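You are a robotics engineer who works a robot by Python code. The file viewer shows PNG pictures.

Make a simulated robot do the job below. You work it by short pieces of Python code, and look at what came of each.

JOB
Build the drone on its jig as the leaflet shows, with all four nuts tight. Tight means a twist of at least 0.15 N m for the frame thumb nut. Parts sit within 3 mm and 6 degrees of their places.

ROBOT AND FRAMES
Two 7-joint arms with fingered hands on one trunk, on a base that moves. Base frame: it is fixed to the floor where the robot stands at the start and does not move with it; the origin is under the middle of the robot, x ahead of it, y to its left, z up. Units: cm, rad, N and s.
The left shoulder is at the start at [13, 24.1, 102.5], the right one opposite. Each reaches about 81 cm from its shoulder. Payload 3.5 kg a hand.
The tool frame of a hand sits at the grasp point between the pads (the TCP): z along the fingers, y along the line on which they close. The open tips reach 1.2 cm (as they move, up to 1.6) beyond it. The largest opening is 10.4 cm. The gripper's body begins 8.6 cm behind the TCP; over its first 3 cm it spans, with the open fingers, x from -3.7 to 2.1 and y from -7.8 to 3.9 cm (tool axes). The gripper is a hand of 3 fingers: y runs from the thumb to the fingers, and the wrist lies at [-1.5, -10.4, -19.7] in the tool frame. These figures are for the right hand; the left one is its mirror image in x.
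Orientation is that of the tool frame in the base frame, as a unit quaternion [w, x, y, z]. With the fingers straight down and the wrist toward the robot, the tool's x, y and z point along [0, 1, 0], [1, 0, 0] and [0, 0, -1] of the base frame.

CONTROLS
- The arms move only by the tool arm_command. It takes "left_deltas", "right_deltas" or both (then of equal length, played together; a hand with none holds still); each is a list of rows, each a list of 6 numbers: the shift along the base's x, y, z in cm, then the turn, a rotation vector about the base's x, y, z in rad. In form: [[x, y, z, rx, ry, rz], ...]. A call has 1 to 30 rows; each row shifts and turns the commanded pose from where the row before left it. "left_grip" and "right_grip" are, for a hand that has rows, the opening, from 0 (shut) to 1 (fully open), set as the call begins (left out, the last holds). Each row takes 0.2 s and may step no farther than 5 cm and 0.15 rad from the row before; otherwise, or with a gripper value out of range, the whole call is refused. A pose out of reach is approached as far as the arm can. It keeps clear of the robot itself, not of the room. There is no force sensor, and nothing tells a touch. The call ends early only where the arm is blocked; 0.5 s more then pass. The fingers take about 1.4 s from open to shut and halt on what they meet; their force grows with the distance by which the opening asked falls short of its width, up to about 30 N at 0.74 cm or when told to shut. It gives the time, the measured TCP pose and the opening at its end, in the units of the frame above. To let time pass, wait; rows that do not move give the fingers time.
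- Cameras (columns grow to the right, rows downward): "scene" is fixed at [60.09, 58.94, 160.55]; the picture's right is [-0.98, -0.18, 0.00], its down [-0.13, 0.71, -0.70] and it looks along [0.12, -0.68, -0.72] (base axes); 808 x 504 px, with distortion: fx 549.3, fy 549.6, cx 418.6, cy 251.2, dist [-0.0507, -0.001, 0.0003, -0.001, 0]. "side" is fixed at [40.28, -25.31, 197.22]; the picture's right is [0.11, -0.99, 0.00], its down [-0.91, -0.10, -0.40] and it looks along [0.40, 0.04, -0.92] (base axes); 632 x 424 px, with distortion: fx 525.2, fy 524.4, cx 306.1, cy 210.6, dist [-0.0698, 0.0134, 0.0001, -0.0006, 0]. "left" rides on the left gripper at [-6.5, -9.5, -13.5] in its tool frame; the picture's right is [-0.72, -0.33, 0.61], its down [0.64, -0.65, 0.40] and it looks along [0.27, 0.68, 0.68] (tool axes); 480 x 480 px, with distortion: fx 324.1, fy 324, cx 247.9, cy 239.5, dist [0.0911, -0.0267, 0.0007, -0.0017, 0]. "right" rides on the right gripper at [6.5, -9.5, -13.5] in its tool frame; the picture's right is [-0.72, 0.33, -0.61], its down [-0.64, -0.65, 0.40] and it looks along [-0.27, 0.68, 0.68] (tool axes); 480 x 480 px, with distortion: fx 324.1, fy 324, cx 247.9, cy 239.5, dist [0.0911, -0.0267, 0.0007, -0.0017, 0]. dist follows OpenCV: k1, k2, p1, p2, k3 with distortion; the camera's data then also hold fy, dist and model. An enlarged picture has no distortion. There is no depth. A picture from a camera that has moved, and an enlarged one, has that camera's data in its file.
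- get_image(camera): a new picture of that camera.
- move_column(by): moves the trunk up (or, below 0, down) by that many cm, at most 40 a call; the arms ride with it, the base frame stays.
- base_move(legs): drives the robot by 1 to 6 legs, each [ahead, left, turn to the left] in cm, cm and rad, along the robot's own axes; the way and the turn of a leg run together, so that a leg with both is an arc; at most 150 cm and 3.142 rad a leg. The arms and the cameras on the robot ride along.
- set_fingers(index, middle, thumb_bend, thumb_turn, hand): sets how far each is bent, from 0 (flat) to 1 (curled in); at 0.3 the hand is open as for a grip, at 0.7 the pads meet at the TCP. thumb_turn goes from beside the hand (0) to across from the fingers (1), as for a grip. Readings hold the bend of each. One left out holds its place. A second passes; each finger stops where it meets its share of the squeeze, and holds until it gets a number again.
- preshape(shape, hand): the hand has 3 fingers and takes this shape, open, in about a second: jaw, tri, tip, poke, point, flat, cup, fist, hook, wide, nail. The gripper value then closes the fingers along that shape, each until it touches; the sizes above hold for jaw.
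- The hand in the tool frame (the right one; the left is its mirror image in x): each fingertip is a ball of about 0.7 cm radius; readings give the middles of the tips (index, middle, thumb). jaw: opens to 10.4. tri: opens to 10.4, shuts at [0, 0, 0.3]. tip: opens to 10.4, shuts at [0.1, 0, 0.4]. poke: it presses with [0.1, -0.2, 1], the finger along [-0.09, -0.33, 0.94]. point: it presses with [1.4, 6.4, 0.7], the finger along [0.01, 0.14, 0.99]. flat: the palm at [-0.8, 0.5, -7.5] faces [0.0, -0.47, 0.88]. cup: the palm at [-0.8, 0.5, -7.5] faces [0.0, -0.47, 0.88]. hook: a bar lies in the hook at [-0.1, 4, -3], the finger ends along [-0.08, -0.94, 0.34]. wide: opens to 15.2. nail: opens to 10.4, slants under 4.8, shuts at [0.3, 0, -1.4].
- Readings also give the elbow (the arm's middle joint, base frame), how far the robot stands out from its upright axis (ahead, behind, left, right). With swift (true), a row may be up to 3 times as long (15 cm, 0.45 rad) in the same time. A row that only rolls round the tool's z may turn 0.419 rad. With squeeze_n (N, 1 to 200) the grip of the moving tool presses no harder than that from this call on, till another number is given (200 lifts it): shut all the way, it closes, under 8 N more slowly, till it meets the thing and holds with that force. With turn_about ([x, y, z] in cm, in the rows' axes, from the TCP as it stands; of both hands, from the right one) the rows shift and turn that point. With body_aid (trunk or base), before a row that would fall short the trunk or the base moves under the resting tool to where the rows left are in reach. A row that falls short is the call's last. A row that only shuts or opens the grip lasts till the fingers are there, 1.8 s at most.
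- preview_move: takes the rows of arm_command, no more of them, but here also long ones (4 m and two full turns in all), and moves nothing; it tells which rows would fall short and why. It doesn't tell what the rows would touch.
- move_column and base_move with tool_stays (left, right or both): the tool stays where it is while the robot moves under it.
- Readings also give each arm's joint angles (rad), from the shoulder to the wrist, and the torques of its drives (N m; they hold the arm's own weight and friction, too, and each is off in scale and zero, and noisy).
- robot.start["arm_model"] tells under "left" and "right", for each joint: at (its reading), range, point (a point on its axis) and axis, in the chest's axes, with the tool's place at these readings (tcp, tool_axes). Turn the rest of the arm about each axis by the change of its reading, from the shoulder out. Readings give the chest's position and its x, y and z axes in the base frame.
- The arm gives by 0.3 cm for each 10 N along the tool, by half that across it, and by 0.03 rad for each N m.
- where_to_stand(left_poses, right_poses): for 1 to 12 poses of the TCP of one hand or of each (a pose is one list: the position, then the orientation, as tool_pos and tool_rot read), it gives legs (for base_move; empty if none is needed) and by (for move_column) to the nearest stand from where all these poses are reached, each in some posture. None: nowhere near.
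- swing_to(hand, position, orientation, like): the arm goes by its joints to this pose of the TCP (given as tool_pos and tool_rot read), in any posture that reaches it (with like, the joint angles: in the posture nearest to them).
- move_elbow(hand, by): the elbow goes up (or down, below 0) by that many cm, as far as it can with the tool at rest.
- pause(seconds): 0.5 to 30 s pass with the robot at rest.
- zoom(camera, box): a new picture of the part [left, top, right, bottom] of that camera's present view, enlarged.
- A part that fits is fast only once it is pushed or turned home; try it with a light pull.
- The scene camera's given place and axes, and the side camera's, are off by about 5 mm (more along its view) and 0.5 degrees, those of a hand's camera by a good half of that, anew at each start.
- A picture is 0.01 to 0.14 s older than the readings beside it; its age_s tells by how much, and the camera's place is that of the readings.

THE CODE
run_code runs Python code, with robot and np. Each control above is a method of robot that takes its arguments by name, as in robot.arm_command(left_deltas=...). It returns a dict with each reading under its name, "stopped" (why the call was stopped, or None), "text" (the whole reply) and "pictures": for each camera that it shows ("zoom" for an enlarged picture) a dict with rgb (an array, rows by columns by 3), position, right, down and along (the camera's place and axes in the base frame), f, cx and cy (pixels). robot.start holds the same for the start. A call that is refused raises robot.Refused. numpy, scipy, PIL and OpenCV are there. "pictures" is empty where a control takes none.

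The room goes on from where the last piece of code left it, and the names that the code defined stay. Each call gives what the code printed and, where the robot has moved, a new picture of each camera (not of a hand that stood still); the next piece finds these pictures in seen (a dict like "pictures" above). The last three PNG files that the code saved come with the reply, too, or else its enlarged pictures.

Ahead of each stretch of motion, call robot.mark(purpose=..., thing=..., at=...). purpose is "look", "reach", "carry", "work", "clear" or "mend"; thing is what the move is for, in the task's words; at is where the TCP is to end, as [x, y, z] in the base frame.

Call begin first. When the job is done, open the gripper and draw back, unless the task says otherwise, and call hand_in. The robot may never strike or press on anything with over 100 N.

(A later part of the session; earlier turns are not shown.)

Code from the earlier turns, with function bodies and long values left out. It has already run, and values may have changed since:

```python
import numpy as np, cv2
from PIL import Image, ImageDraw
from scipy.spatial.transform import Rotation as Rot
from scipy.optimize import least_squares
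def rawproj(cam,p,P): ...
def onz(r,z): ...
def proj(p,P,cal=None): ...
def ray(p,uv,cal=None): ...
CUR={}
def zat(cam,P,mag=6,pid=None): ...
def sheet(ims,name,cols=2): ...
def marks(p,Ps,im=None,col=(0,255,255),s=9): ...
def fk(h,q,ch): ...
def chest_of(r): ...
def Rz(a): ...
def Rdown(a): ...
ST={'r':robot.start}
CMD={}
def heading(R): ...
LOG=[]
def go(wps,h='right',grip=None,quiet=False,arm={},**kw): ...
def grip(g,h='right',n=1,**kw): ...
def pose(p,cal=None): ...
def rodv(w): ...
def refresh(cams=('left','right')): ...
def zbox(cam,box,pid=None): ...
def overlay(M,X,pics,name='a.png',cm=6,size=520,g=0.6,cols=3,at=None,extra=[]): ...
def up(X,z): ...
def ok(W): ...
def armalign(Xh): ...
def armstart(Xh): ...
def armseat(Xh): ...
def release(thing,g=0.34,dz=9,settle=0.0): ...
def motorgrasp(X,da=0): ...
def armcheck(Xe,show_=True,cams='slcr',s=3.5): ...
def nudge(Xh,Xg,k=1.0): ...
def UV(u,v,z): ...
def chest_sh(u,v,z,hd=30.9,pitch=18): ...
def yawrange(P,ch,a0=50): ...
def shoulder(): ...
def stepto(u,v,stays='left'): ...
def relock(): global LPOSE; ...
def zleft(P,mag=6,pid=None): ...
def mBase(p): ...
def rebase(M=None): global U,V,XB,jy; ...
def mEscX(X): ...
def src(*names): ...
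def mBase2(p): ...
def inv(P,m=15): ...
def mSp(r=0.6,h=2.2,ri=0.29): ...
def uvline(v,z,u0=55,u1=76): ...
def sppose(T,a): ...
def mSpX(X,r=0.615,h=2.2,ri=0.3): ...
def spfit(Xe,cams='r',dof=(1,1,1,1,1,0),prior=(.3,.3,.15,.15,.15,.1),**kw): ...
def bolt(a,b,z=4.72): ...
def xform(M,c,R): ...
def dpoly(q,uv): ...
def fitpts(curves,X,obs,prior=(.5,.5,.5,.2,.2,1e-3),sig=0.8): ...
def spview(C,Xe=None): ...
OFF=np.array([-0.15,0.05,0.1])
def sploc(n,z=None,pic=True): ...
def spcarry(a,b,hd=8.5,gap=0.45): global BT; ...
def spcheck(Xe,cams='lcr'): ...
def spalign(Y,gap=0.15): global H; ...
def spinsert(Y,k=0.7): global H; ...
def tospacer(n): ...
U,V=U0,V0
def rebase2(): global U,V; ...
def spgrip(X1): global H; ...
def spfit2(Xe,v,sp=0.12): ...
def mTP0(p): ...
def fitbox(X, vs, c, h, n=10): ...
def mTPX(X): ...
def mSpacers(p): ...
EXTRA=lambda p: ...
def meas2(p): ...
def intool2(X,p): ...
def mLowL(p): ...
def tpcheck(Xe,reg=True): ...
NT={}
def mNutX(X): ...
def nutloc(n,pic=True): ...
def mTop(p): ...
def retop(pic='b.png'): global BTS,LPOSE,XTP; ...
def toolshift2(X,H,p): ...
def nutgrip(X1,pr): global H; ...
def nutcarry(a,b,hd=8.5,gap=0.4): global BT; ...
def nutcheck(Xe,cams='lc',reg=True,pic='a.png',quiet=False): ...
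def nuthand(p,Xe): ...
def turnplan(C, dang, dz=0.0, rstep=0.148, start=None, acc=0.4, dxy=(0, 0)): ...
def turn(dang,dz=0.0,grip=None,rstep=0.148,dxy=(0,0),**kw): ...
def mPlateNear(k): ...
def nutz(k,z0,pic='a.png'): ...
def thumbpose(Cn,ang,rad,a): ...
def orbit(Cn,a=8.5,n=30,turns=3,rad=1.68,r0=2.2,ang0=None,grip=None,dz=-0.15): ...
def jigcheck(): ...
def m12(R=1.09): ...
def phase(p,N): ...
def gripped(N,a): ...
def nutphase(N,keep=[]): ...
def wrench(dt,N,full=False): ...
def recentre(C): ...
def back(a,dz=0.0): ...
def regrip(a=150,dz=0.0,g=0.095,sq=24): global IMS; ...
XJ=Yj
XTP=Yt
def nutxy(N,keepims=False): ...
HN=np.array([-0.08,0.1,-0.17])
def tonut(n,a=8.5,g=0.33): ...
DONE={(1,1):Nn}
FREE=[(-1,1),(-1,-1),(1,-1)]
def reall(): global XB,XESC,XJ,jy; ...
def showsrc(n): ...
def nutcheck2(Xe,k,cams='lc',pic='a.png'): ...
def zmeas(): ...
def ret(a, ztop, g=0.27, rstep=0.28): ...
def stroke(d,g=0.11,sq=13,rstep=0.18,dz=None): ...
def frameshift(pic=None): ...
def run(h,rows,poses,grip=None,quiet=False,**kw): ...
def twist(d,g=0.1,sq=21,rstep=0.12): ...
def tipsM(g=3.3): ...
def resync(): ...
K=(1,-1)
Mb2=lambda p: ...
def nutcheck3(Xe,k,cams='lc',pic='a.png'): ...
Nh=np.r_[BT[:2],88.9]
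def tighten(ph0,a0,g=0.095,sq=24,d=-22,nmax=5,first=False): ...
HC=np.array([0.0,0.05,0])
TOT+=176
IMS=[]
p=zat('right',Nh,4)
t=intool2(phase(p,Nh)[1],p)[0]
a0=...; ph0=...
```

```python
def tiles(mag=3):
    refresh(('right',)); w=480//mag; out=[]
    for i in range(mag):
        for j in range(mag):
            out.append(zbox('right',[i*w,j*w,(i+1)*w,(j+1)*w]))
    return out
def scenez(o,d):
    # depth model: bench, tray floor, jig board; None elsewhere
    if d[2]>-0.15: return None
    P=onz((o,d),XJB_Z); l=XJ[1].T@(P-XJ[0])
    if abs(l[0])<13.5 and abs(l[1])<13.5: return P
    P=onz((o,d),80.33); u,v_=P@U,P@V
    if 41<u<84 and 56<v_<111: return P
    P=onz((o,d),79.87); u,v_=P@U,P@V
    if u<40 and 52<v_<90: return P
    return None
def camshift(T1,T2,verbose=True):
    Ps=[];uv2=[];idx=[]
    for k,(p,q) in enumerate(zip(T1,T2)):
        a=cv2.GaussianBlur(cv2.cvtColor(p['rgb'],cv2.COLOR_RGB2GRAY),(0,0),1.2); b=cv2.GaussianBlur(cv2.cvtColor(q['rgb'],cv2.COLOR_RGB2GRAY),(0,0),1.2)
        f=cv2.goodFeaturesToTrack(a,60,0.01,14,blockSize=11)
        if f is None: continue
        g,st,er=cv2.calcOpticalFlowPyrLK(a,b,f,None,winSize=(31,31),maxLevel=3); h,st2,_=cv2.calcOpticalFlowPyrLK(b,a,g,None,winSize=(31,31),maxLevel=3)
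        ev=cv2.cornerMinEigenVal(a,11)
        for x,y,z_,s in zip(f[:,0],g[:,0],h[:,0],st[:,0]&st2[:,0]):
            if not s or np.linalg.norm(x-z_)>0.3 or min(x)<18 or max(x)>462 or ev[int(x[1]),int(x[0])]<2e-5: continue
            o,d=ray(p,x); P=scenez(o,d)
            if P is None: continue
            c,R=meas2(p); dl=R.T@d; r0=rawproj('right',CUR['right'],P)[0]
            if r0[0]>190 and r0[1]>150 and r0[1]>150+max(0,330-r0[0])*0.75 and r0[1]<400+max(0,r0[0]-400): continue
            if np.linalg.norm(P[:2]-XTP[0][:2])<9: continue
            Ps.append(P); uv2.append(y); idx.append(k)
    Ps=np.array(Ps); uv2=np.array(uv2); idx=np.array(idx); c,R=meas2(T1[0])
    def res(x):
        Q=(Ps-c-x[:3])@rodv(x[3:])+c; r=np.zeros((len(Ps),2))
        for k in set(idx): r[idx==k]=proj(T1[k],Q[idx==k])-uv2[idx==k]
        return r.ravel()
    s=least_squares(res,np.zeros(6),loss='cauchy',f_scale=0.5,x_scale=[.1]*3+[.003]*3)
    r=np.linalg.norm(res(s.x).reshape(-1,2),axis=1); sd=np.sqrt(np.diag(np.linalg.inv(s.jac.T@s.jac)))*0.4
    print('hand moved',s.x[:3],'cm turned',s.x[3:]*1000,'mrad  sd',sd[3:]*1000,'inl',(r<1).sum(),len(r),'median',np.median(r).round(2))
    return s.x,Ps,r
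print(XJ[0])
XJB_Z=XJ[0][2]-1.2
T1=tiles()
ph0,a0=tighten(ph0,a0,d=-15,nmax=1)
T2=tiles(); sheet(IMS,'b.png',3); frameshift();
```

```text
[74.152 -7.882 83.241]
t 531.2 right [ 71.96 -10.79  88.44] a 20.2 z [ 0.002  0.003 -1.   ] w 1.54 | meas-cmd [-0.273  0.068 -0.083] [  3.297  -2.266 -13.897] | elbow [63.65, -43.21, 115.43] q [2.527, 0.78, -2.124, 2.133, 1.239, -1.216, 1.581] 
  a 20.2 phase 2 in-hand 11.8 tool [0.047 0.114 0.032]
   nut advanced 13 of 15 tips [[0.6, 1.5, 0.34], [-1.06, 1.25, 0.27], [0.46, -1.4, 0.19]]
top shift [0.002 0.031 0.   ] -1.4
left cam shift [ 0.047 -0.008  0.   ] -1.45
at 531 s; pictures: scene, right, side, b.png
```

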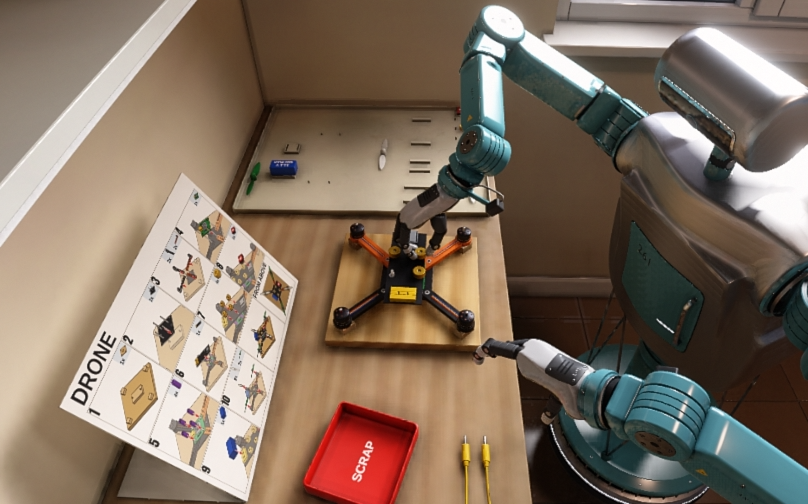

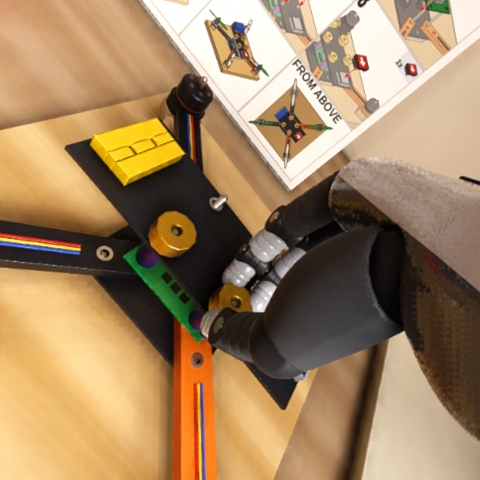

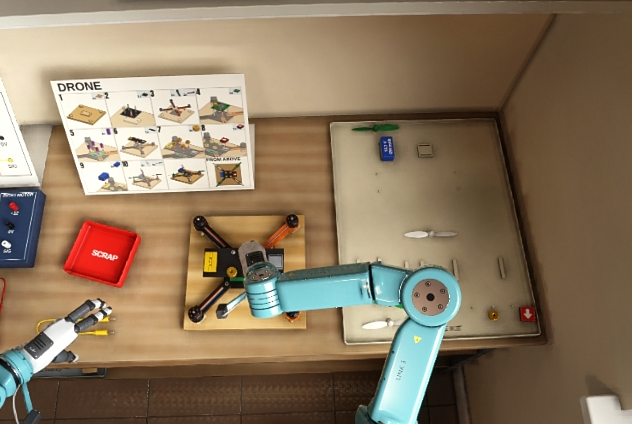

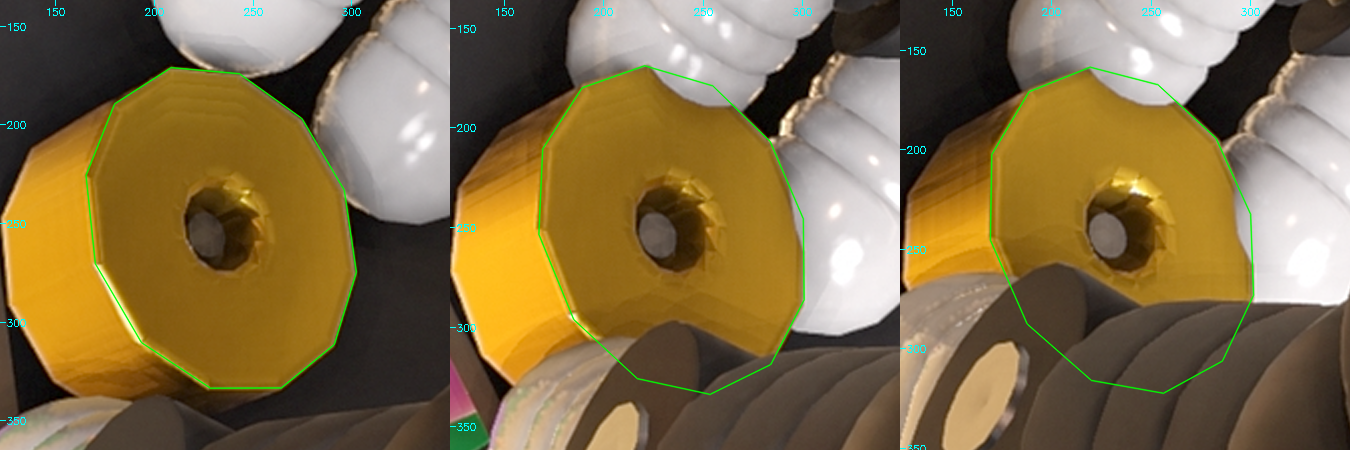

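```python
q2=(ST['r']['right_joint torques'] if 'right_joint torques' in ST['r'] else [k for k in ST['r'] if 'right' in k]); print(q2)
grip(0.24)
T3=tiles(); x,Ps,r=camshift(T2,T3); ph0,a0=nutphase(Nh)
im=marks(CUR['right'],Ps[r<1],col=(0,255,0),s=5); im=marks(CUR['right'],Ps[r>=1],im=im,col=(255,0,0),s=5); Image.fromarray(im).resize((960,960)).save('a.png')
T3b=tiles(); camshift(T3,T3b);
```

```text
[12.14, -1.54, 6.08, -2.14, -0.74, 0.09, 0.17]
t 533.0 right [ 71.99 -10.81  88.48] a 20.1 z [ 0.005  0.007 -1.   ] w 2.54 | meas-cmd [-0.243  0.048 -0.043] [  6.591  -4.53  -15.537] | elbow [63.65, -43.21, 115.43] q [2.527, 0.78, -2.124, 2.133, 1.236, -1.22, 1.585] 
  tips [[0.61, 1.96, 0.36], [-1.17, 1.89, 0.34], [0.08, -1.99, 0.33]] [0.61, 0.61, 0.6, 1.0]
hand moved [-0.003 -0.016  0.095] cm turned [-1.658 -3.255 -4.059] mrad  sd [0.948 1.498 0.651] inl 21 25 median 0.2
  a 20.0 phase 1 in-hand 11.0 tool [ 0.197 -0.062 -0.145]
hand moved [ 0.004  0.007 -0.01 ] cm turned [-0.249 -0.54   0.226] mrad  sd [0.933 1.557 0.534] inl 16 17 median 0.22
at 533 s; pictures: scene, right, side, a.png
```

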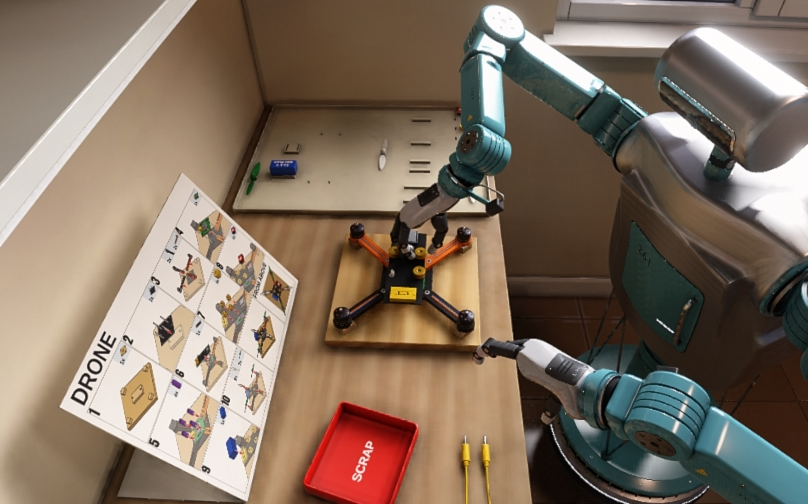

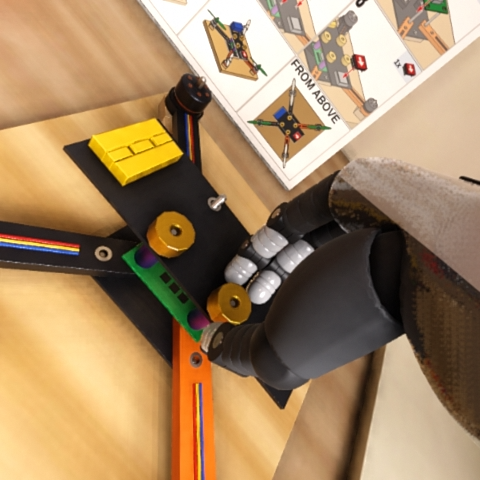

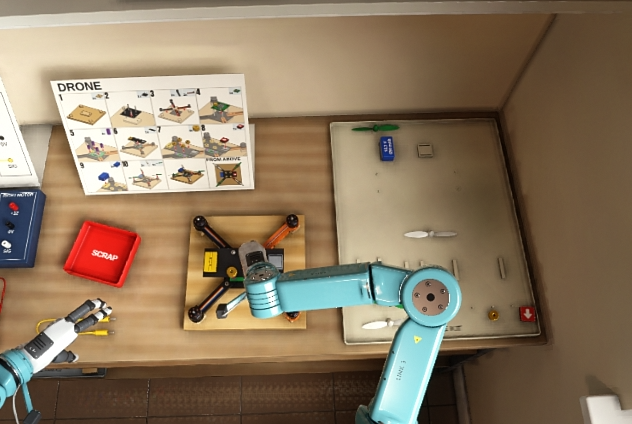

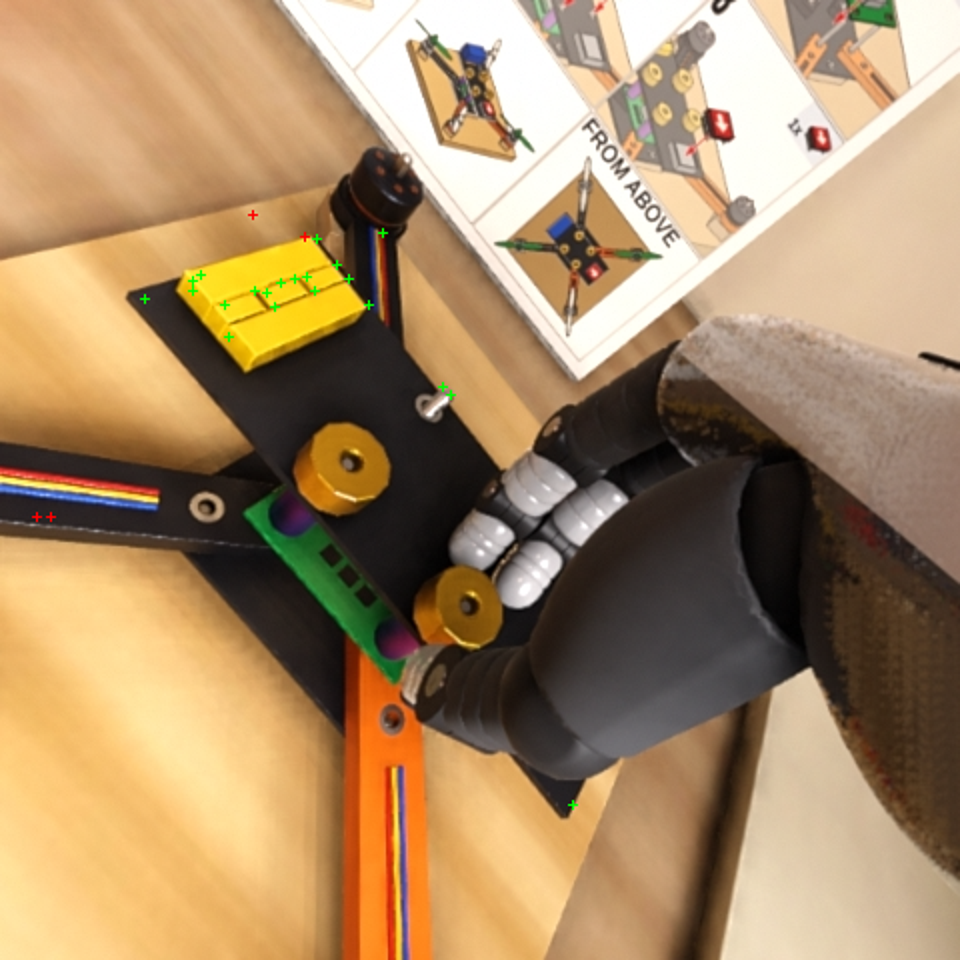

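```python
LP0=np.array([95,-6.5,81.]); LN=np.cross(np.r_[U[:2],0],[15,2.5,26]); LN/=np.linalg.norm(LN)
def scenepts(o,D):
    # D (n,3) rays -> points and a validity mask
    n=len(D); P=np.zeros((n,3)); okm=np.zeros(n,bool); done=np.zeros(n,bool); dz=np.minimum(D[:,2],-1e-3)
    for z,m in ((88.5,1.2),(87.1,1.0),(85.5,1.0),(84,1.0),(83,1.0)):
        Q=o+D*((z-o[2])/dz)[:,None]; l=(Q-XTP[0])@XTP[1]
        done|=((abs(l[:,0])<8.8+m)&(abs(l[:,1])<3.3+m))|((abs(l[:,0])<6.5)&(abs(l[:,1])<6.5)&(z<85))|((abs(abs(l[:,0])-abs(l[:,1]))<2.2+m)&(abs(l[:,0])<13.2))
    t=((LP0-o)@LN)/(D@LN); Q=o+D*t[:,None]; m=(t>0)&(Q[:,2]>81)&(Q[:,2]<106)&((Q-LP0)@U<0)&((Q-LP0)@U>-34)&~done; P[m]=Q[m]; okm|=m; done|=m
    Q=o+D*((XJB_Z-o[2])/dz)[:,None]; l=(Q-XJ[0])@XJ[1]; m=(abs(l[:,0])<14.5)&(abs(l[:,1])<14.5)&~done; P[m]=Q[m]; okm|=m&USEJIG; done|=m
    Q=o+D*((80.33-o[2])/dz)[:,None]; u,v_=Q@U,Q@V; m=(u>40)&(u<84)&(v_>56)&(v_<111)&~done; P[m]=Q[m]; okm|=m; done|=m
    Q=o+D*((79.87-o[2])/dz)[:,None]; u,v_=Q@U,Q@V; m=(u<40)&(u>-25)&(v_>52)&(v_<100)&~done; P[m]=Q[m]; okm|=m; done|=m
    return P,okm
HM=np.zeros((480,480),np.uint8); cv2.fillPoly(HM,[np.array([(185,350),(200,270),(255,195),(325,145),(480,150),(480,480),(430,440),(380,370),(290,405),(210,385)])],1)
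USEJIG=True
def camshift(T1,T2,pic=None,thr=0.004):
    S=[]; c,R=meas2(T1[0]); base=dict(CUR['right']); base.update({k:T1[0][k] for k in ()})
    for k,(p,q) in enumerate(zip(T1,T2)):
        f=lambda im: cv2.GaussianBlur(np.log(im.astype(np.float32).mean(2)+12),(0,0),2.0)
        a,b=f(p['rgb']),f(q['rgb']); a=a-cv2.GaussianBlur(a,(0,0),14); b=b-cv2.GaussianBlur(b,(0,0),14)
        gx,gy=cv2.Sobel(a,-1,1,0,scale=1/8),cv2.Sobel(a,-1,0,1,scale=1/8); yy,xx=np.mgrid[16:464:3,16:464:3]; m=np.hypot(gx,gy)[yy,xx]>thr; yy,xx=yy[m],xx[m]
        if len(xx)<10: continue
        o,Rc=pose(p); D=np.c_[(xx-p['cx'])/p['f'],(yy-p['cy'])/p['f'],np.ones(len(xx))]; rp=np.clip(np.round(D[:,:2]*324.1*(1+0.07*(D[:,:2]**2).sum(1))[:,None]+[247.9,239.5]).astype(int),0,479)
        P,okm=scenepts(o,D@Rc.T); okm&=HM[rp[:,1],rp[:,0]]==0
        if okm.sum()>10: S.append((p,P[okm],a[yy,xx][okm],b,cv2.Sobel(b,-1,1,0,scale=1/8),cv2.Sobel(b,-1,0,1,scale=1/8),rp[okm]))
    x=np.zeros(6); smp=lambda im,uv: cv2.remap(im,uv[None,:,0].astype(np.float32),uv[None,:,1].astype(np.float32),cv2.INTER_LINEAR,borderMode=cv2.BORDER_REPLICATE)[0]
    W=lambda p,P,x: proj(p,(P-c-x[:3])@rodv(x[3:])+c)
    for it in range(25):
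        A=[];bb_=[];G=[]
        for p,P,a,b,gx,gy,rp in S:
            uv=W(p,P,x); g=np.c_[smp(gx,uv),smp(gy,uv)]; Jm=np.stack([((W(p,P,x+1e-4*np.eye(6)[i])-uv)*g).sum(1)/1e-4 for i in range(6)],1)
            nrm=np.hypot(np.linalg.norm(g,axis=1),0.01); A.append(Jm/nrm[:,None]); bb_.append((a-smp(b,uv))/nrm)
        A=np.vstack(A); r=np.concatenate(bb_); w=1/(1+(r/max(0.5,3*0.8**it))**2); Hh=A.T@(A*w[:,None]); x=x+np.linalg.solve(Hh,A.T@(w*r))
    sd=np.sqrt(np.diag(np.linalg.inv(Hh)))*np.median(abs(r))*1.5*3
    print('hand moved',x[:3],'cm turned',x[3:]*1000,'mrad  sd',sd[3:]*1000,'n',len(r),'median px',np.median(abs(r)).round(2))
    if pic:
        im=CUR['right']['rgb'].copy(); rp=np.vstack([s[-1] for s in S]); im[rp[:,1],rp[:,0]]=np.where((abs(r)<1)[:,None],[0,255,0],[255,0,0]); Image.fromarray(im).resize((960,960)).save(pic)
    return x
camshift(T2,T3,'a.png'); camshift(T3,T3b); camshift(T2,T3b)
USEJIG=False; camshift(T2,T3); USEJIG=True
def fkdiff(r1,r2):
    a=fk('right',r1['right_joint angles'],chest_of(r1)); b=fk('right',r2['right_joint angles'],chest_of(r1)); print('fk',b[0]-a[0],Rot.from_matrix(b[1]@a[1].T).as_rotvec()*1000)
fkdiff(LOG[-2],LOG[-1]); print(LOG[-2]['right_joint torques'],LOG[-1]['right_joint torques'],LOG[-2]['right_bend'])
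```

```text
hand moved [ 0.014 -0.04   0.074] cm turned [-0.215 -1.416 -2.747] mrad  sd [0.026 0.031 0.035] n 26241 median px 0.1
hand moved [-0.001  0.001 -0.   ] cm turned [-0.015 -0.026 -0.044] mrad  sd [0.009 0.011 0.012] n 25901 median px 0.04
hand moved [ 0.014 -0.04   0.074] cm turned [-0.219 -1.428 -2.759] mrad  sd [0.026 0.031 0.035] n 26241 median px 0.1
hand moved [ 0.014 -0.039  0.075] cm turned [-0.22  -1.386 -2.754] mrad  sd [0.038 0.036 0.078] n 25494 median px 0.1
fk [ 0.086 -0.05   0.028] [-0.3   -3.149 -4.765]
[12.14, -1.54, 6.08, -2.14, -0.74, 0.09, 0.17] [9.83, -2.07, 4.75, -1.46, -0.39, 0.12, 0.08] [0.64, 0.67, 0.64, 1.0]
at 533 s; pictures: a.png
```

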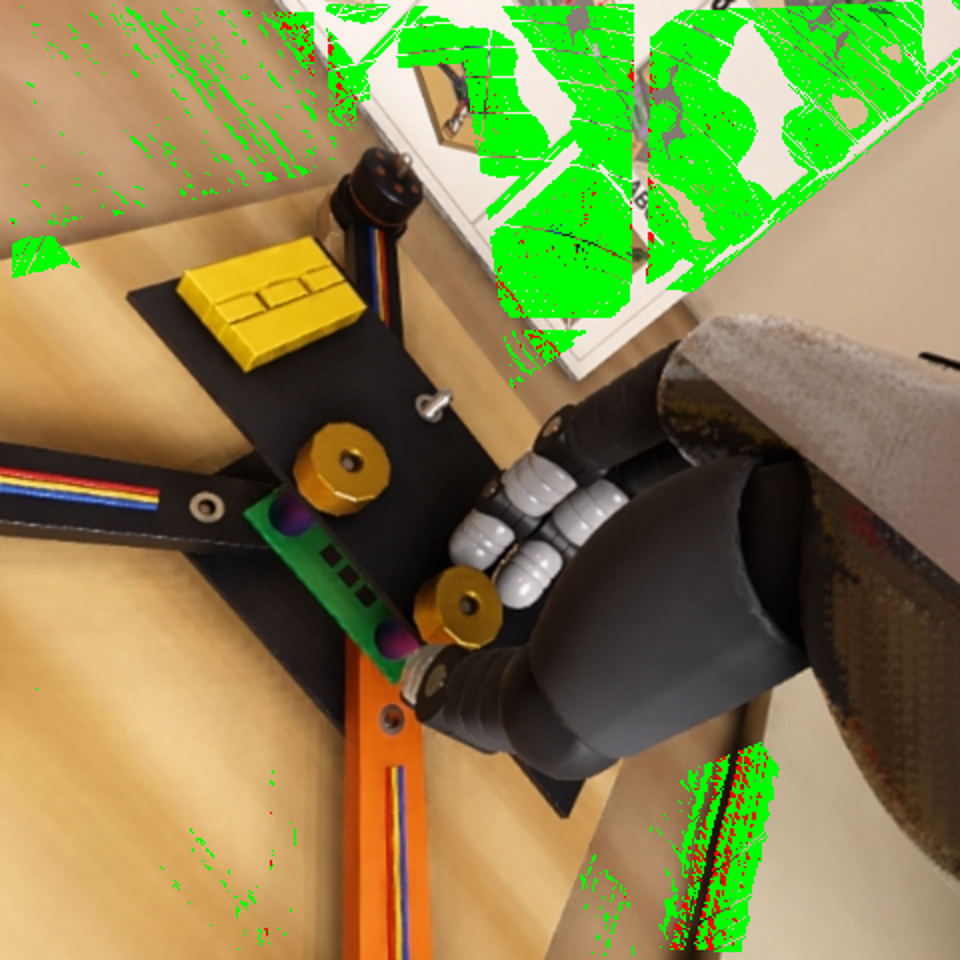

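```python
P,Rc=CMD['right']; s=Rc@np.array([0.28,-0.08,0.0])+[0,0,0.03]
HC=np.array([-0.12,0.05,0])
rows,poses=turnplan(P+Rc@HC,25,s[2],0.14,dxy=s[:2]); run('right',rows,poses)
IMS=[]; ph0,a0=nutphase(Nh); print(zmeas()); TA=tiles(); sheet(IMS,'b.png')
```

```text
t 534.3 right [ 71.9  -10.57  88.66] a 44.7 z [ 0.002 -0.001 -1.   ] w 2.53 | meas-cmd [-0.127  0.102  0.107] [ -0.749  -1.854 -22.407] | elbow [63.79, -46.43, 113.02] q [2.496, 0.918, -2.098, 2.11, 1.311, -0.981, 1.045] 
  a 44.7 phase 1 in-hand 16.3 tool [-0.188  0.097 -0.003]
88.59277801245997
at 534 s; pictures: scene, right, side, b.png
```

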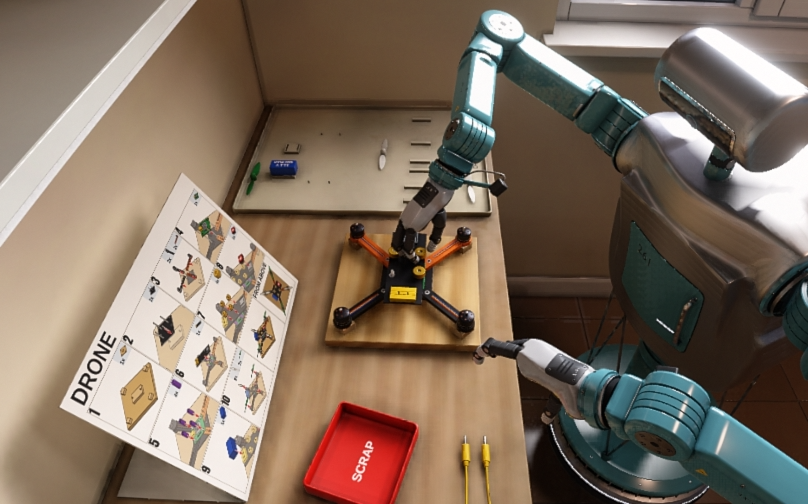

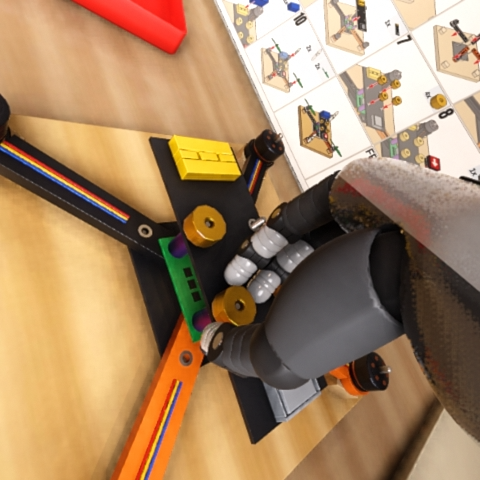

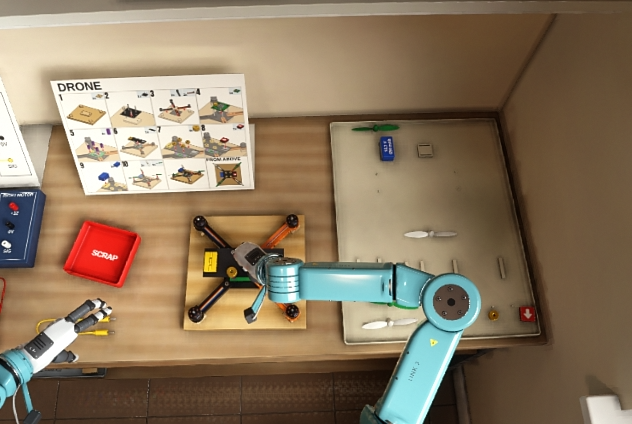

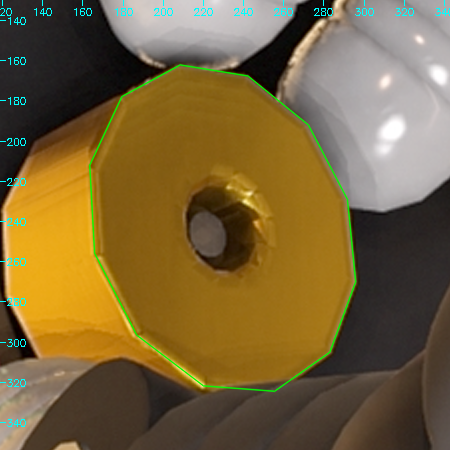

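```python
grip(0.09,squeeze_n=25); ph0,a0=nutphase(Nh); TB=tiles(); camshift(TA,TB)
ph0,a0=tighten(ph0,a0,g=0.09,sq=25,d=-12,nmax=1); TC=tiles(); sheet(IMS,'b.png',3)
for r_ in LOG[-3:]: print(r_['right_joint torques'],r_['right_bend'])
```

```text
t 535.6 right [ 71.91 -10.54  88.62] a 45.1 z [ 0.  0. -1.] w 1.35 | meas-cmd [-0.117  0.132  0.067] [  0.      0.    -16.098] | elbow [63.51, -46.48, 112.66] q [2.494, 0.92, -2.096, 2.108, 1.312, -0.976, 1.033] 
  tips [[0.77, 1.28, 0.44], [-1.07, 1.48, 0.4], [-0.03, -1.48, 0.16]] [0.66, 0.65, 0.64, 1.0]
  a 45.1 phase 0 in-hand 14.9 tool [-0.228  0.042 -0.041]
hand moved [ 0.013  0.056 -0.04 ] cm turned [1.169 0.346 8.454] mrad  sd [0.024 0.034 0.036] n 28264 median px 0.13
t 536.9 right [ 71.69 -10.59  88.57] a 33.3 z [ 0.001  0.006 -1.   ] w 1.43 | meas-cmd [-0.349  0.058  0.017] [  6.237  -1.051 -12.53 ] | elbow [63.77, -44.92, 113.93] q [2.524, 0.855, -2.112, 2.136, 1.251, -1.087, 1.326] 
  a 33.0 phase 1 in-hand 28.0 tool [-0.375  0.003 -0.048]
   nut advanced -1 of 12 tips [[0.75, 1.14, 0.36], [-1.0, 1.49, 0.48], [0.1, -1.44, 0.22]]
[9.93, -3.11, 5.65, -1.98, -0.31, 0.41, 0.06] [0.61, 0.6, 0.6, 1.0]
[11.06, -2.04, 5.93, -1.86, -0.57, 0.33, 0.08] [0.66, 0.65, 0.64, 1.0]
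[11.56, -1.67, 5.38, -2.64, -0.7, -0.6, -0.05] [0.67, 0.64, 0.63, 1.0]
at 537 s; pictures: scene, right, side, b.png
```

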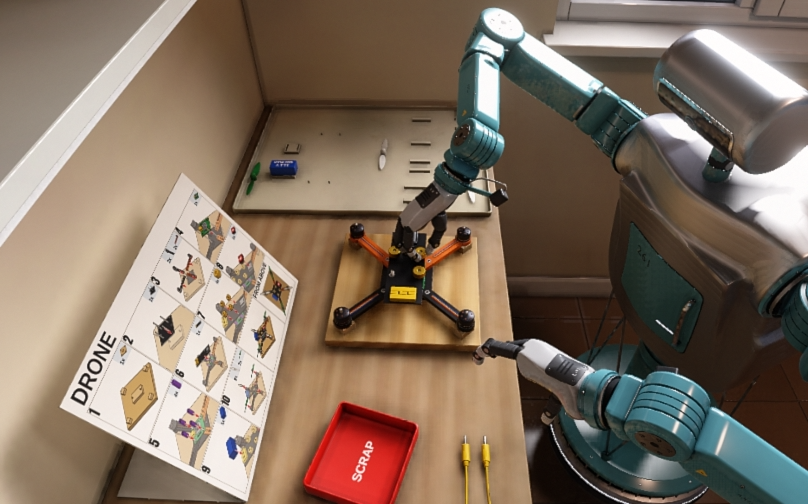

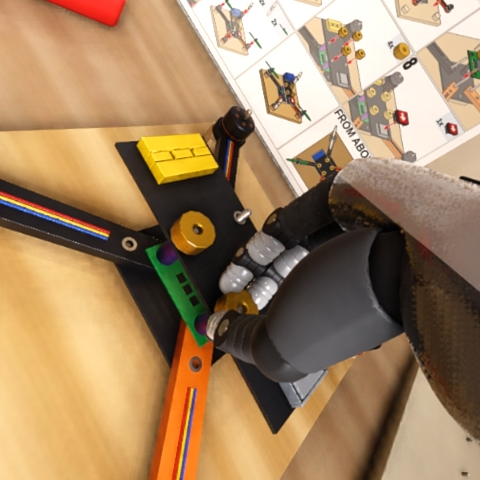

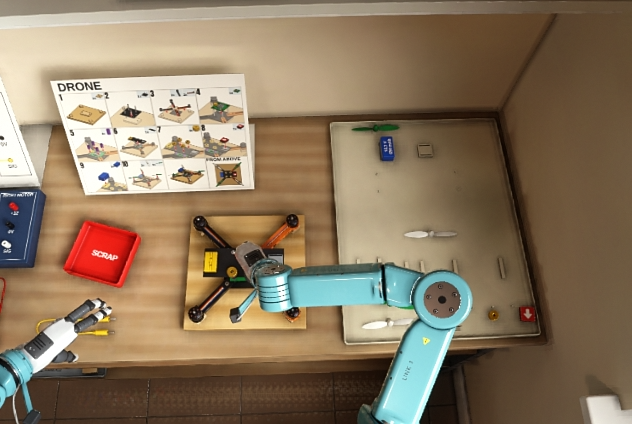

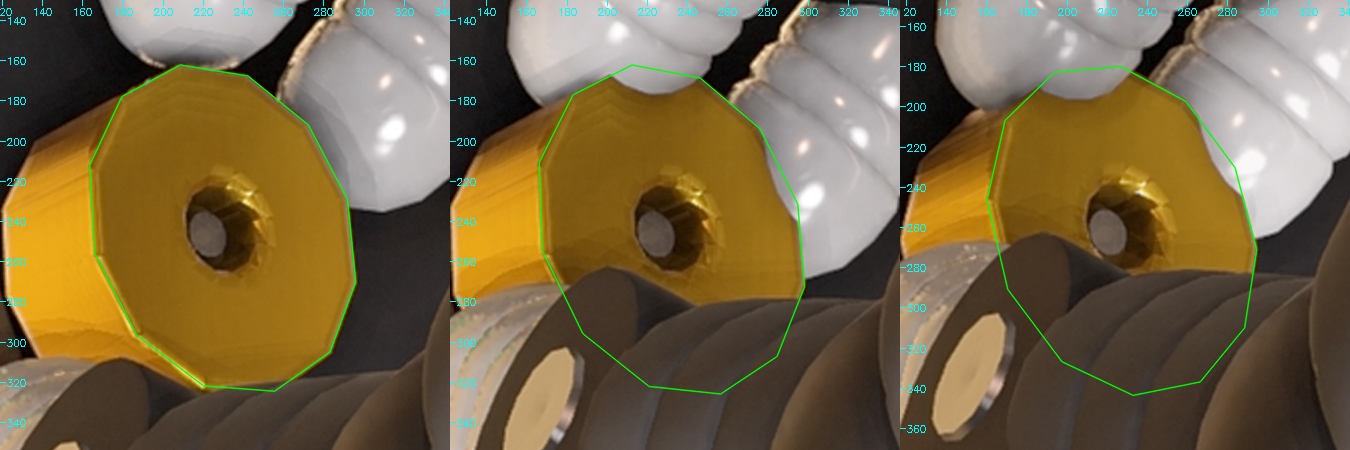

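```python
grip(0.26); TD=tiles(); camshift(TC,TD); ph0,a0=nutphase(Nh); print(LOG[-1]['right_joint torques']); sheet(IMS[-2:],'b.png'); frameshift();
```

```text
t 538.3 right [ 71.83 -10.59  88.64] a 33.2 z [ 0.     0.004 -1.   ] w 2.59 | meas-cmd [-0.209  0.058  0.087] [  4.469  -0.112 -14.289] | elbow [63.64, -45.12, 114.09] q [2.525, 0.857, -2.112, 2.136, 1.253, -1.091, 1.323] 
  tips [[0.59, 2.04, 0.38], [-0.96, 2.09, 0.43], [0.04, -2.09, 0.25]] [0.59, 0.59, 0.61, 1.0]
hand moved [ 0.033 -0.134  0.035] cm turned [-2.803 -0.497 -1.378] mrad  sd [0.016 0.022 0.027] n 29611 median px 0.09
  a 33.1 phase 0 in-hand 26.9 tool [-0.267  0.101  0.027]
[10.43, -2.39, 5.48, -1.81, -0.4, 0.2, 0.02]
top shift [ 0.017 -0.003  0.   ] -1.25
left cam shift [0.032 0.006 0.   ] -1.33
at 538 s; pictures: scene, right, side, b.png
```

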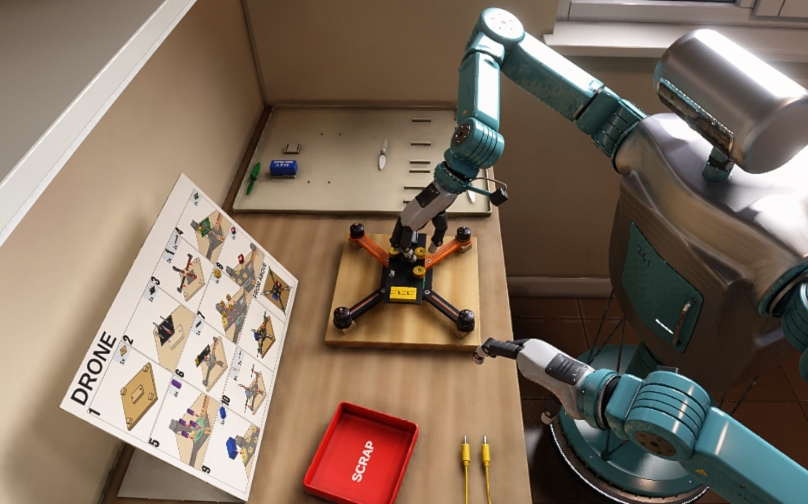

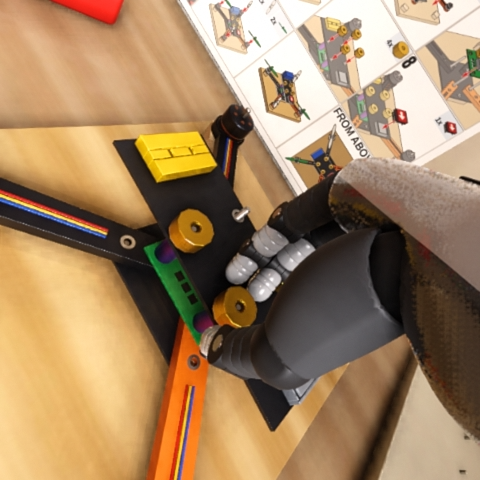

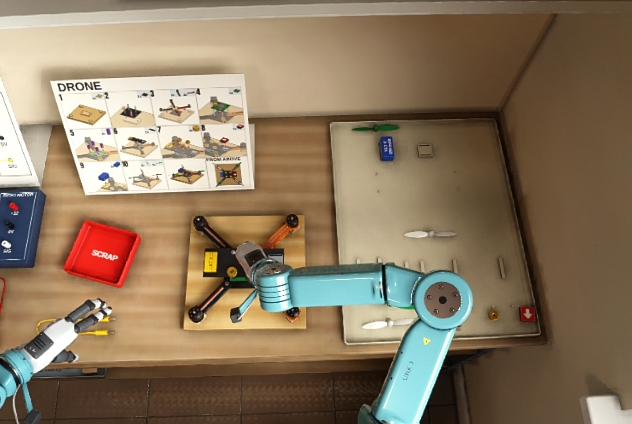

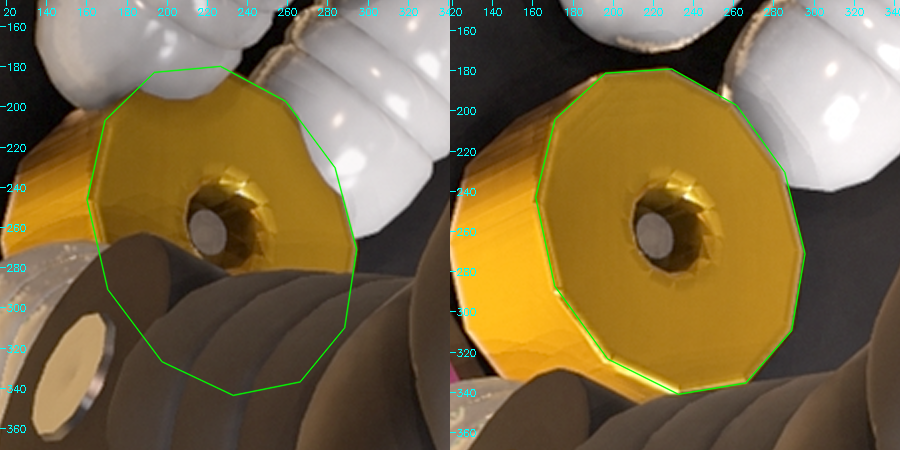

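```python
def snap(s=(0,0,0),g=0.09,sq=26,ang=(0.14,0.3,0.2),go_=0.26):
    P,Rc=CMD['right']; s=np.array(s,float); poses=[(P,Rc),(P+s,Rc),(P+s,Rc),(P+s,Rc)]; C=P+s+Rc@HC; t=0
    for a in ang:
        t+=np.degrees(a); poses.append((C+Rz(-t)@(P+s-C),Rz(-t)@Rc))
    rows=[[float(x) for x in np.r_[poses[i+1][0]-poses[i][0],Rot.from_matrix(poses[i+1][1]@poses[i][1].T).as_rotvec()]] for i in range(len(poses)-1)]
    run('right',rows,poses,g,squeeze_n=sq,swift=True); print('   tips',ST['r']['right_fingertips'],ST['r']['right_joint torques']); nutphase(Nh); Ta=tiles()
    grip(go_); Tb=tiles(); camshift(Ta,Tb); return nutphase(Nh)
HC=np.array([0.0,0.05,0]); IMS=IMS[-1:]
P,Rc=CMD['right']
go([(P+Rc@np.array([-0.27,0.04,0.0])-[0,0,0.05],None)],step=1); nutphase(Nh)
ph0,a0=snap(); sheet(IMS,'b.png',4); frameshift();
```

```text
t 538.9 right [ 71.98 -10.67  88.69] a 33.2 z [ 0.003  0.005 -1.   ] w 2.61 | meas-cmd [-0.244  0.179  0.187] [  5.295  -2.815 -14.289] | elbow [63.98, -45.33, 113.79] q [2.525, 0.864, -2.114, 2.136, 1.25, -1.089, 1.316] 
  a 33.2 phase 2 in-hand 28.8 tool [-0.141  0.141  0.101]
t 541.3 right [ 72.03 -10.5   88.47] a -3.5 z [ 0.003  0.003 -1.   ] w 1.35 | meas-cmd [-0.185  0.319 -0.033] [  2.763  -2.895 -14.257] | elbow [63.95, -38.2, 116.25] q [2.506, 0.611, -2.115, 2.047, 1.335, -1.44, 1.981] 
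   tips [[0.74, 1.42, 0.4], [-1.12, 1.45, 0.28], [-0.31, -1.3, 0.27]] [12.18, 0.78, 4.09, -2.29, -0.52, -1.27, 0.01]
  a -3.6 phase 21 in-hand 24.6 tool [-0.209  0.189 -0.032]
t 542.5 right [ 71.89 -10.77  88.5 ] a -3.7 z [ 0.001  0.001 -1.   ] w 2.76 | meas-cmd [-0.325  0.049 -0.003] [  1.38   -1.446 -18.453] | elbow [64.01, -38.19, 116.35] q [2.508, 0.614, -2.117, 2.049, 1.337, -1.443, 1.981] 
  tips [[0.58, 2.11, 0.44], [-1.09, 2.03, 0.41], [-0.05, -2.07, 0.33]] [0.59, 0.6, 0.59, 1.0]
hand moved [ 0.028 -0.222  0.028] cm turned [ 1.669  0.954 -7.194] mrad  sd [0.065 0.084 0.076] n 20212 median px 0.2
  a -3.8 phase 21 in-hand 24.8 tool [ 0.074  0.038 -0.151]
top shift [0.052 0.002 0.   ] -0.58
left cam shift [0.053 0.004 0.   ] -0.7
at 543 s; pictures: scene, right, side, b.png
```

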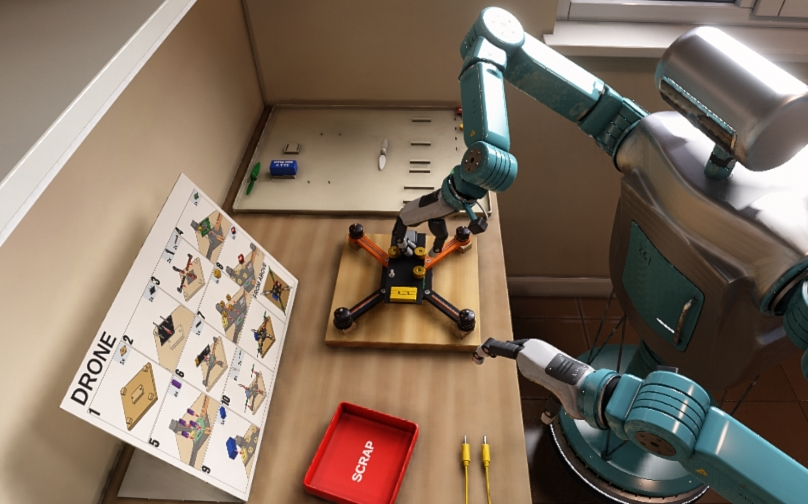

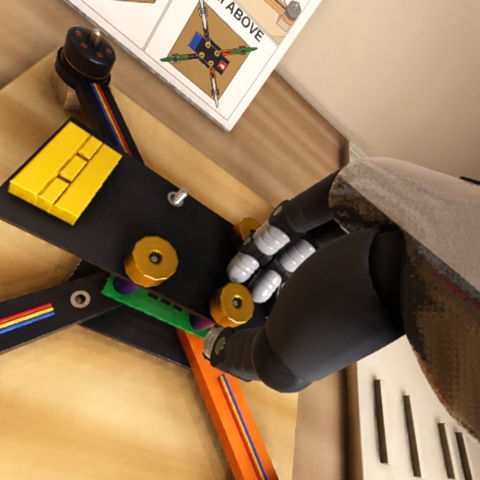

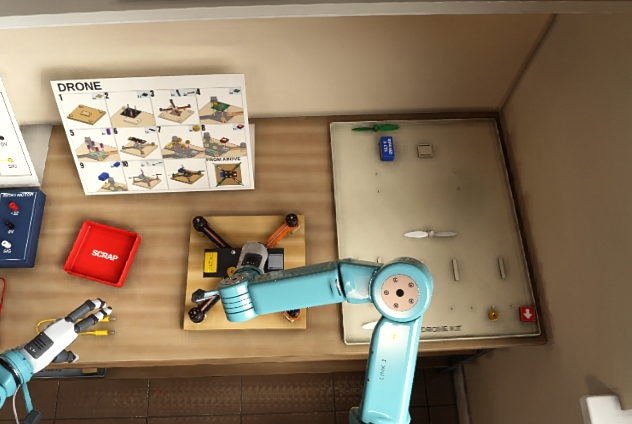

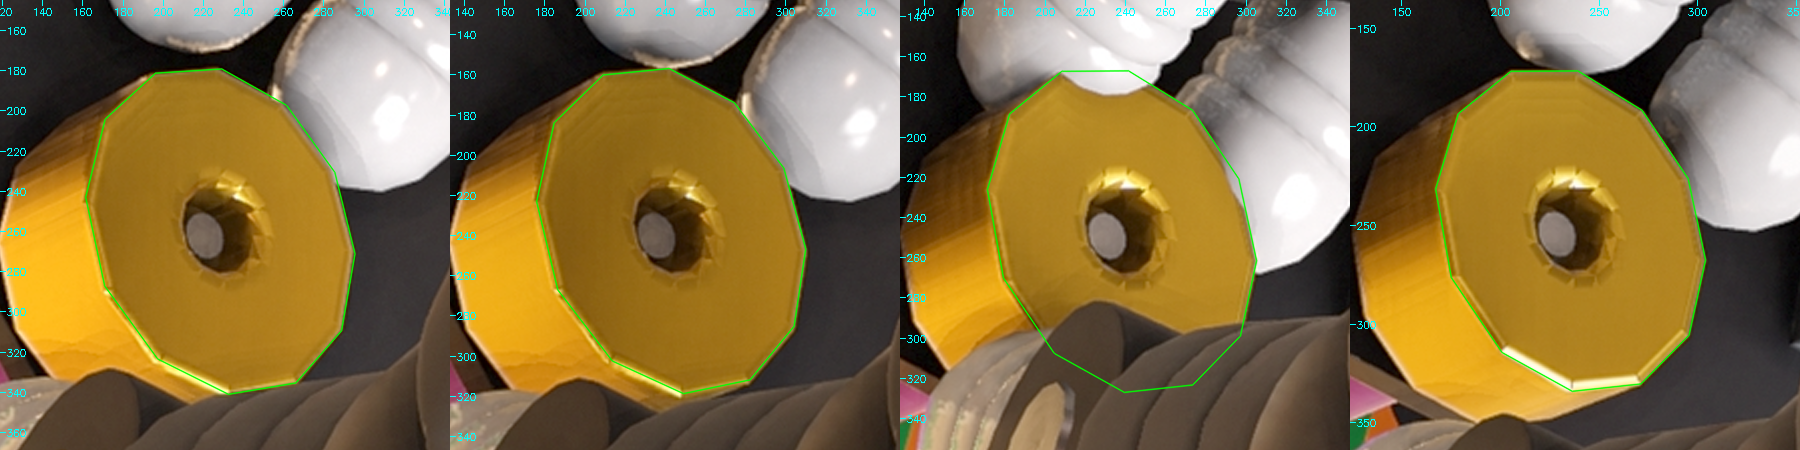

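```python
p=zat('side',NT['n4'],6); q=zat('scene',NT['n4'],6)
ims=[]
for a in (8.5,-25):
    R=Rdown(a)
    ims+=overlay(tipsM(),(NT['n4']-[0,0,0.8],R),[p,q],name=None,cm=7,size=500)
    P,Rc=CMD['right']; Pg=NT['n4']+OFF-R@HN; d=(Pg-P)*[1,1,0]; d/=np.linalg.norm(d); a0=heading(Rc)
    W=[(P+[0,0,3.2],None),(P+13*d+[0,0,3.4],a0+0.6*(a-a0)),(Pg-1.5*d+[0,0,4.5],R),(Pg+[0,0,2.2],R),(Pg,R)]; ok(W)
sheet(ims,'a.png',2)
```

```text
18 rows: every row is in reach
elbow min z 98 max u 71 end [ 32. -66. 100.] min margins [0.44 0.18 0.5  0.05 1.31 0.38 1.08] q end [ 2.03  2.39 -1.63  1.9   1.55 -1.   -0.11]
18 rows: every row is in reach
elbow min z 99 max u 72 end [ 32. -66. 101.] min margins [0.45 0.2  0.5  0.03 1.49 0.15 1.06] q end [ 1.98  2.37 -1.64  2.11  1.06 -1.13  0.81]
at 543 s; pictures: scene, side, a.png
```

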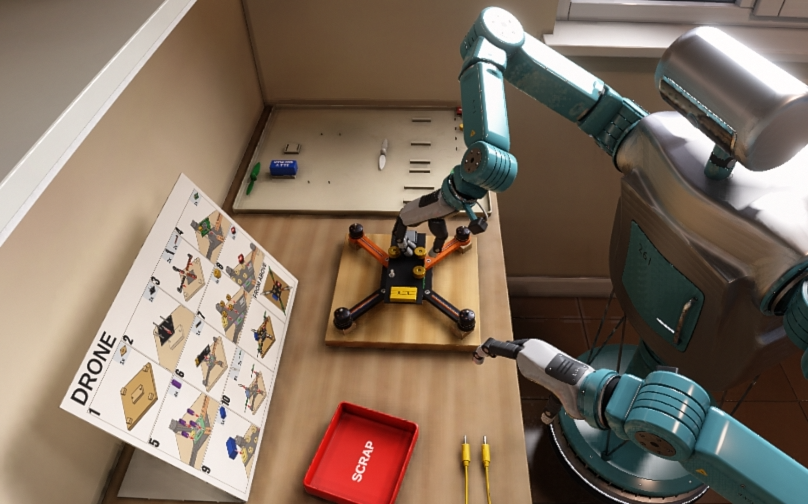

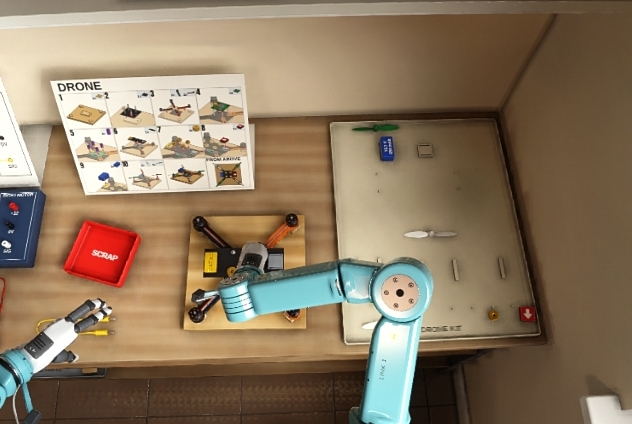

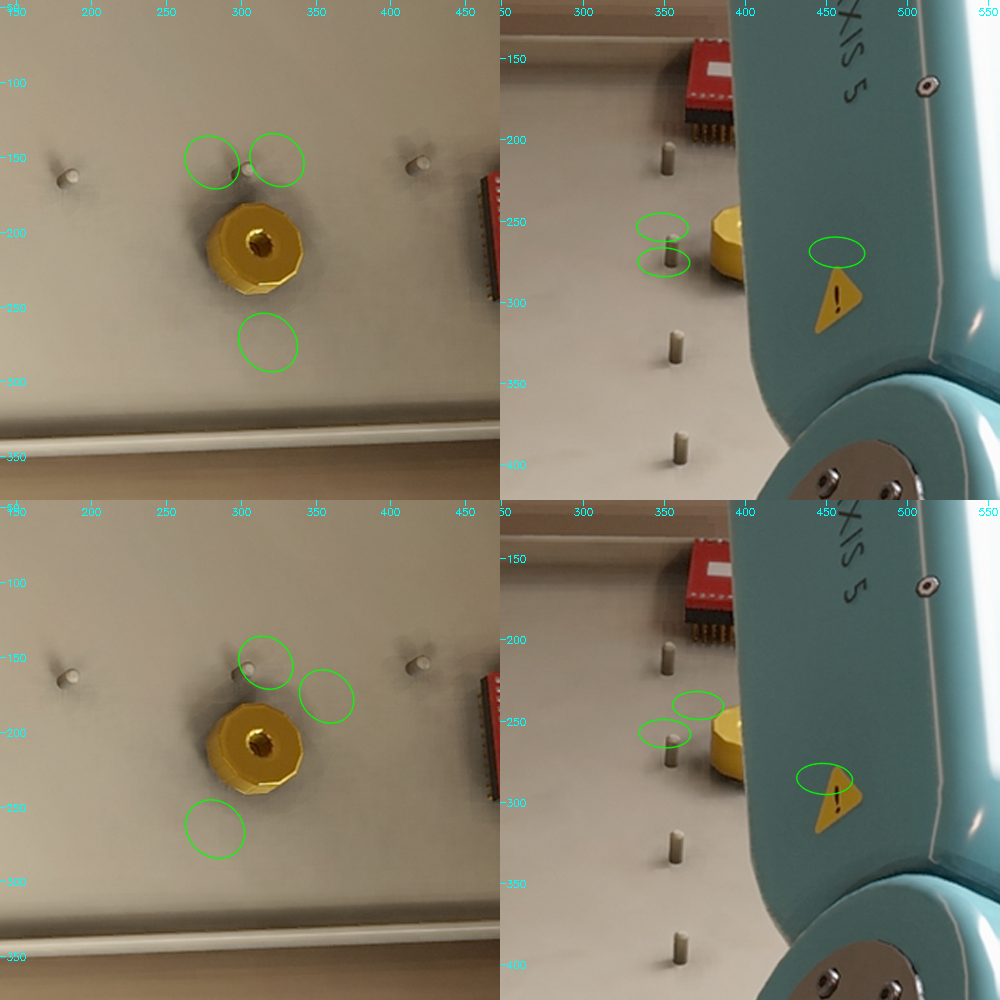

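```python
DONE[K]=Nh.copy(); FREE.remove(K)
tonut('n4',a=-55,g=0.31)
reall()
X1,pr=nutloc('n4')
```

```text
18 rows: right hand would fall short: row 10, 11, 12, 13, 14, 15, 16, 17 (row 10: joint 1, 6 at its end (1 is at the shoulder); short by 0.4 cm and 0.0 rad; another posture of the arm reaches the last pose; with body_aid the robot looks for a place from which the rows are in reach)
elbow min z 100 max u 72 end [ 37. -67. 102.] min margins [ 0.46  0.35  0.5   0.09  1.44 -0.05  0.78] q end [ 1.95  2.22 -1.56  2.15  0.93 -1.54  1.42]
fit [74.456 -7.933 87.094] yaw -82.60 z [-0.    -0.005  1.   ] inl [(153, 179), (143, 168)] sd [0.007 0.006 0.013 0.002 0.005 0.001]
(-1, 1) [76.474 -5.318 88.248] [ 0.089 -0.027 -0.013]
reg left [ 0.13  -0.227 -0.21 ] [-4.574 -2.489  1.546] score 0.121
nut (1, 1) [-0.149  0.435  0.572]
nut (-1, -1) [-0.092 -0.066  0.011]
nut (1, -1) [-0.08   0.036  0.163]
jig [-0.775 -0.39   0.   ] -1.14
fit [ 70.21  -64.663  81.831] yaw 0.00 z [0. 0. 1.] inl [(0, 0)] sd [2. 2.]
in tool [-53.83    1.606   6.543] off [ 0.101 -0.104  0.1  ]
at 543 s; pictures: scene, side, b.png, a.png
```

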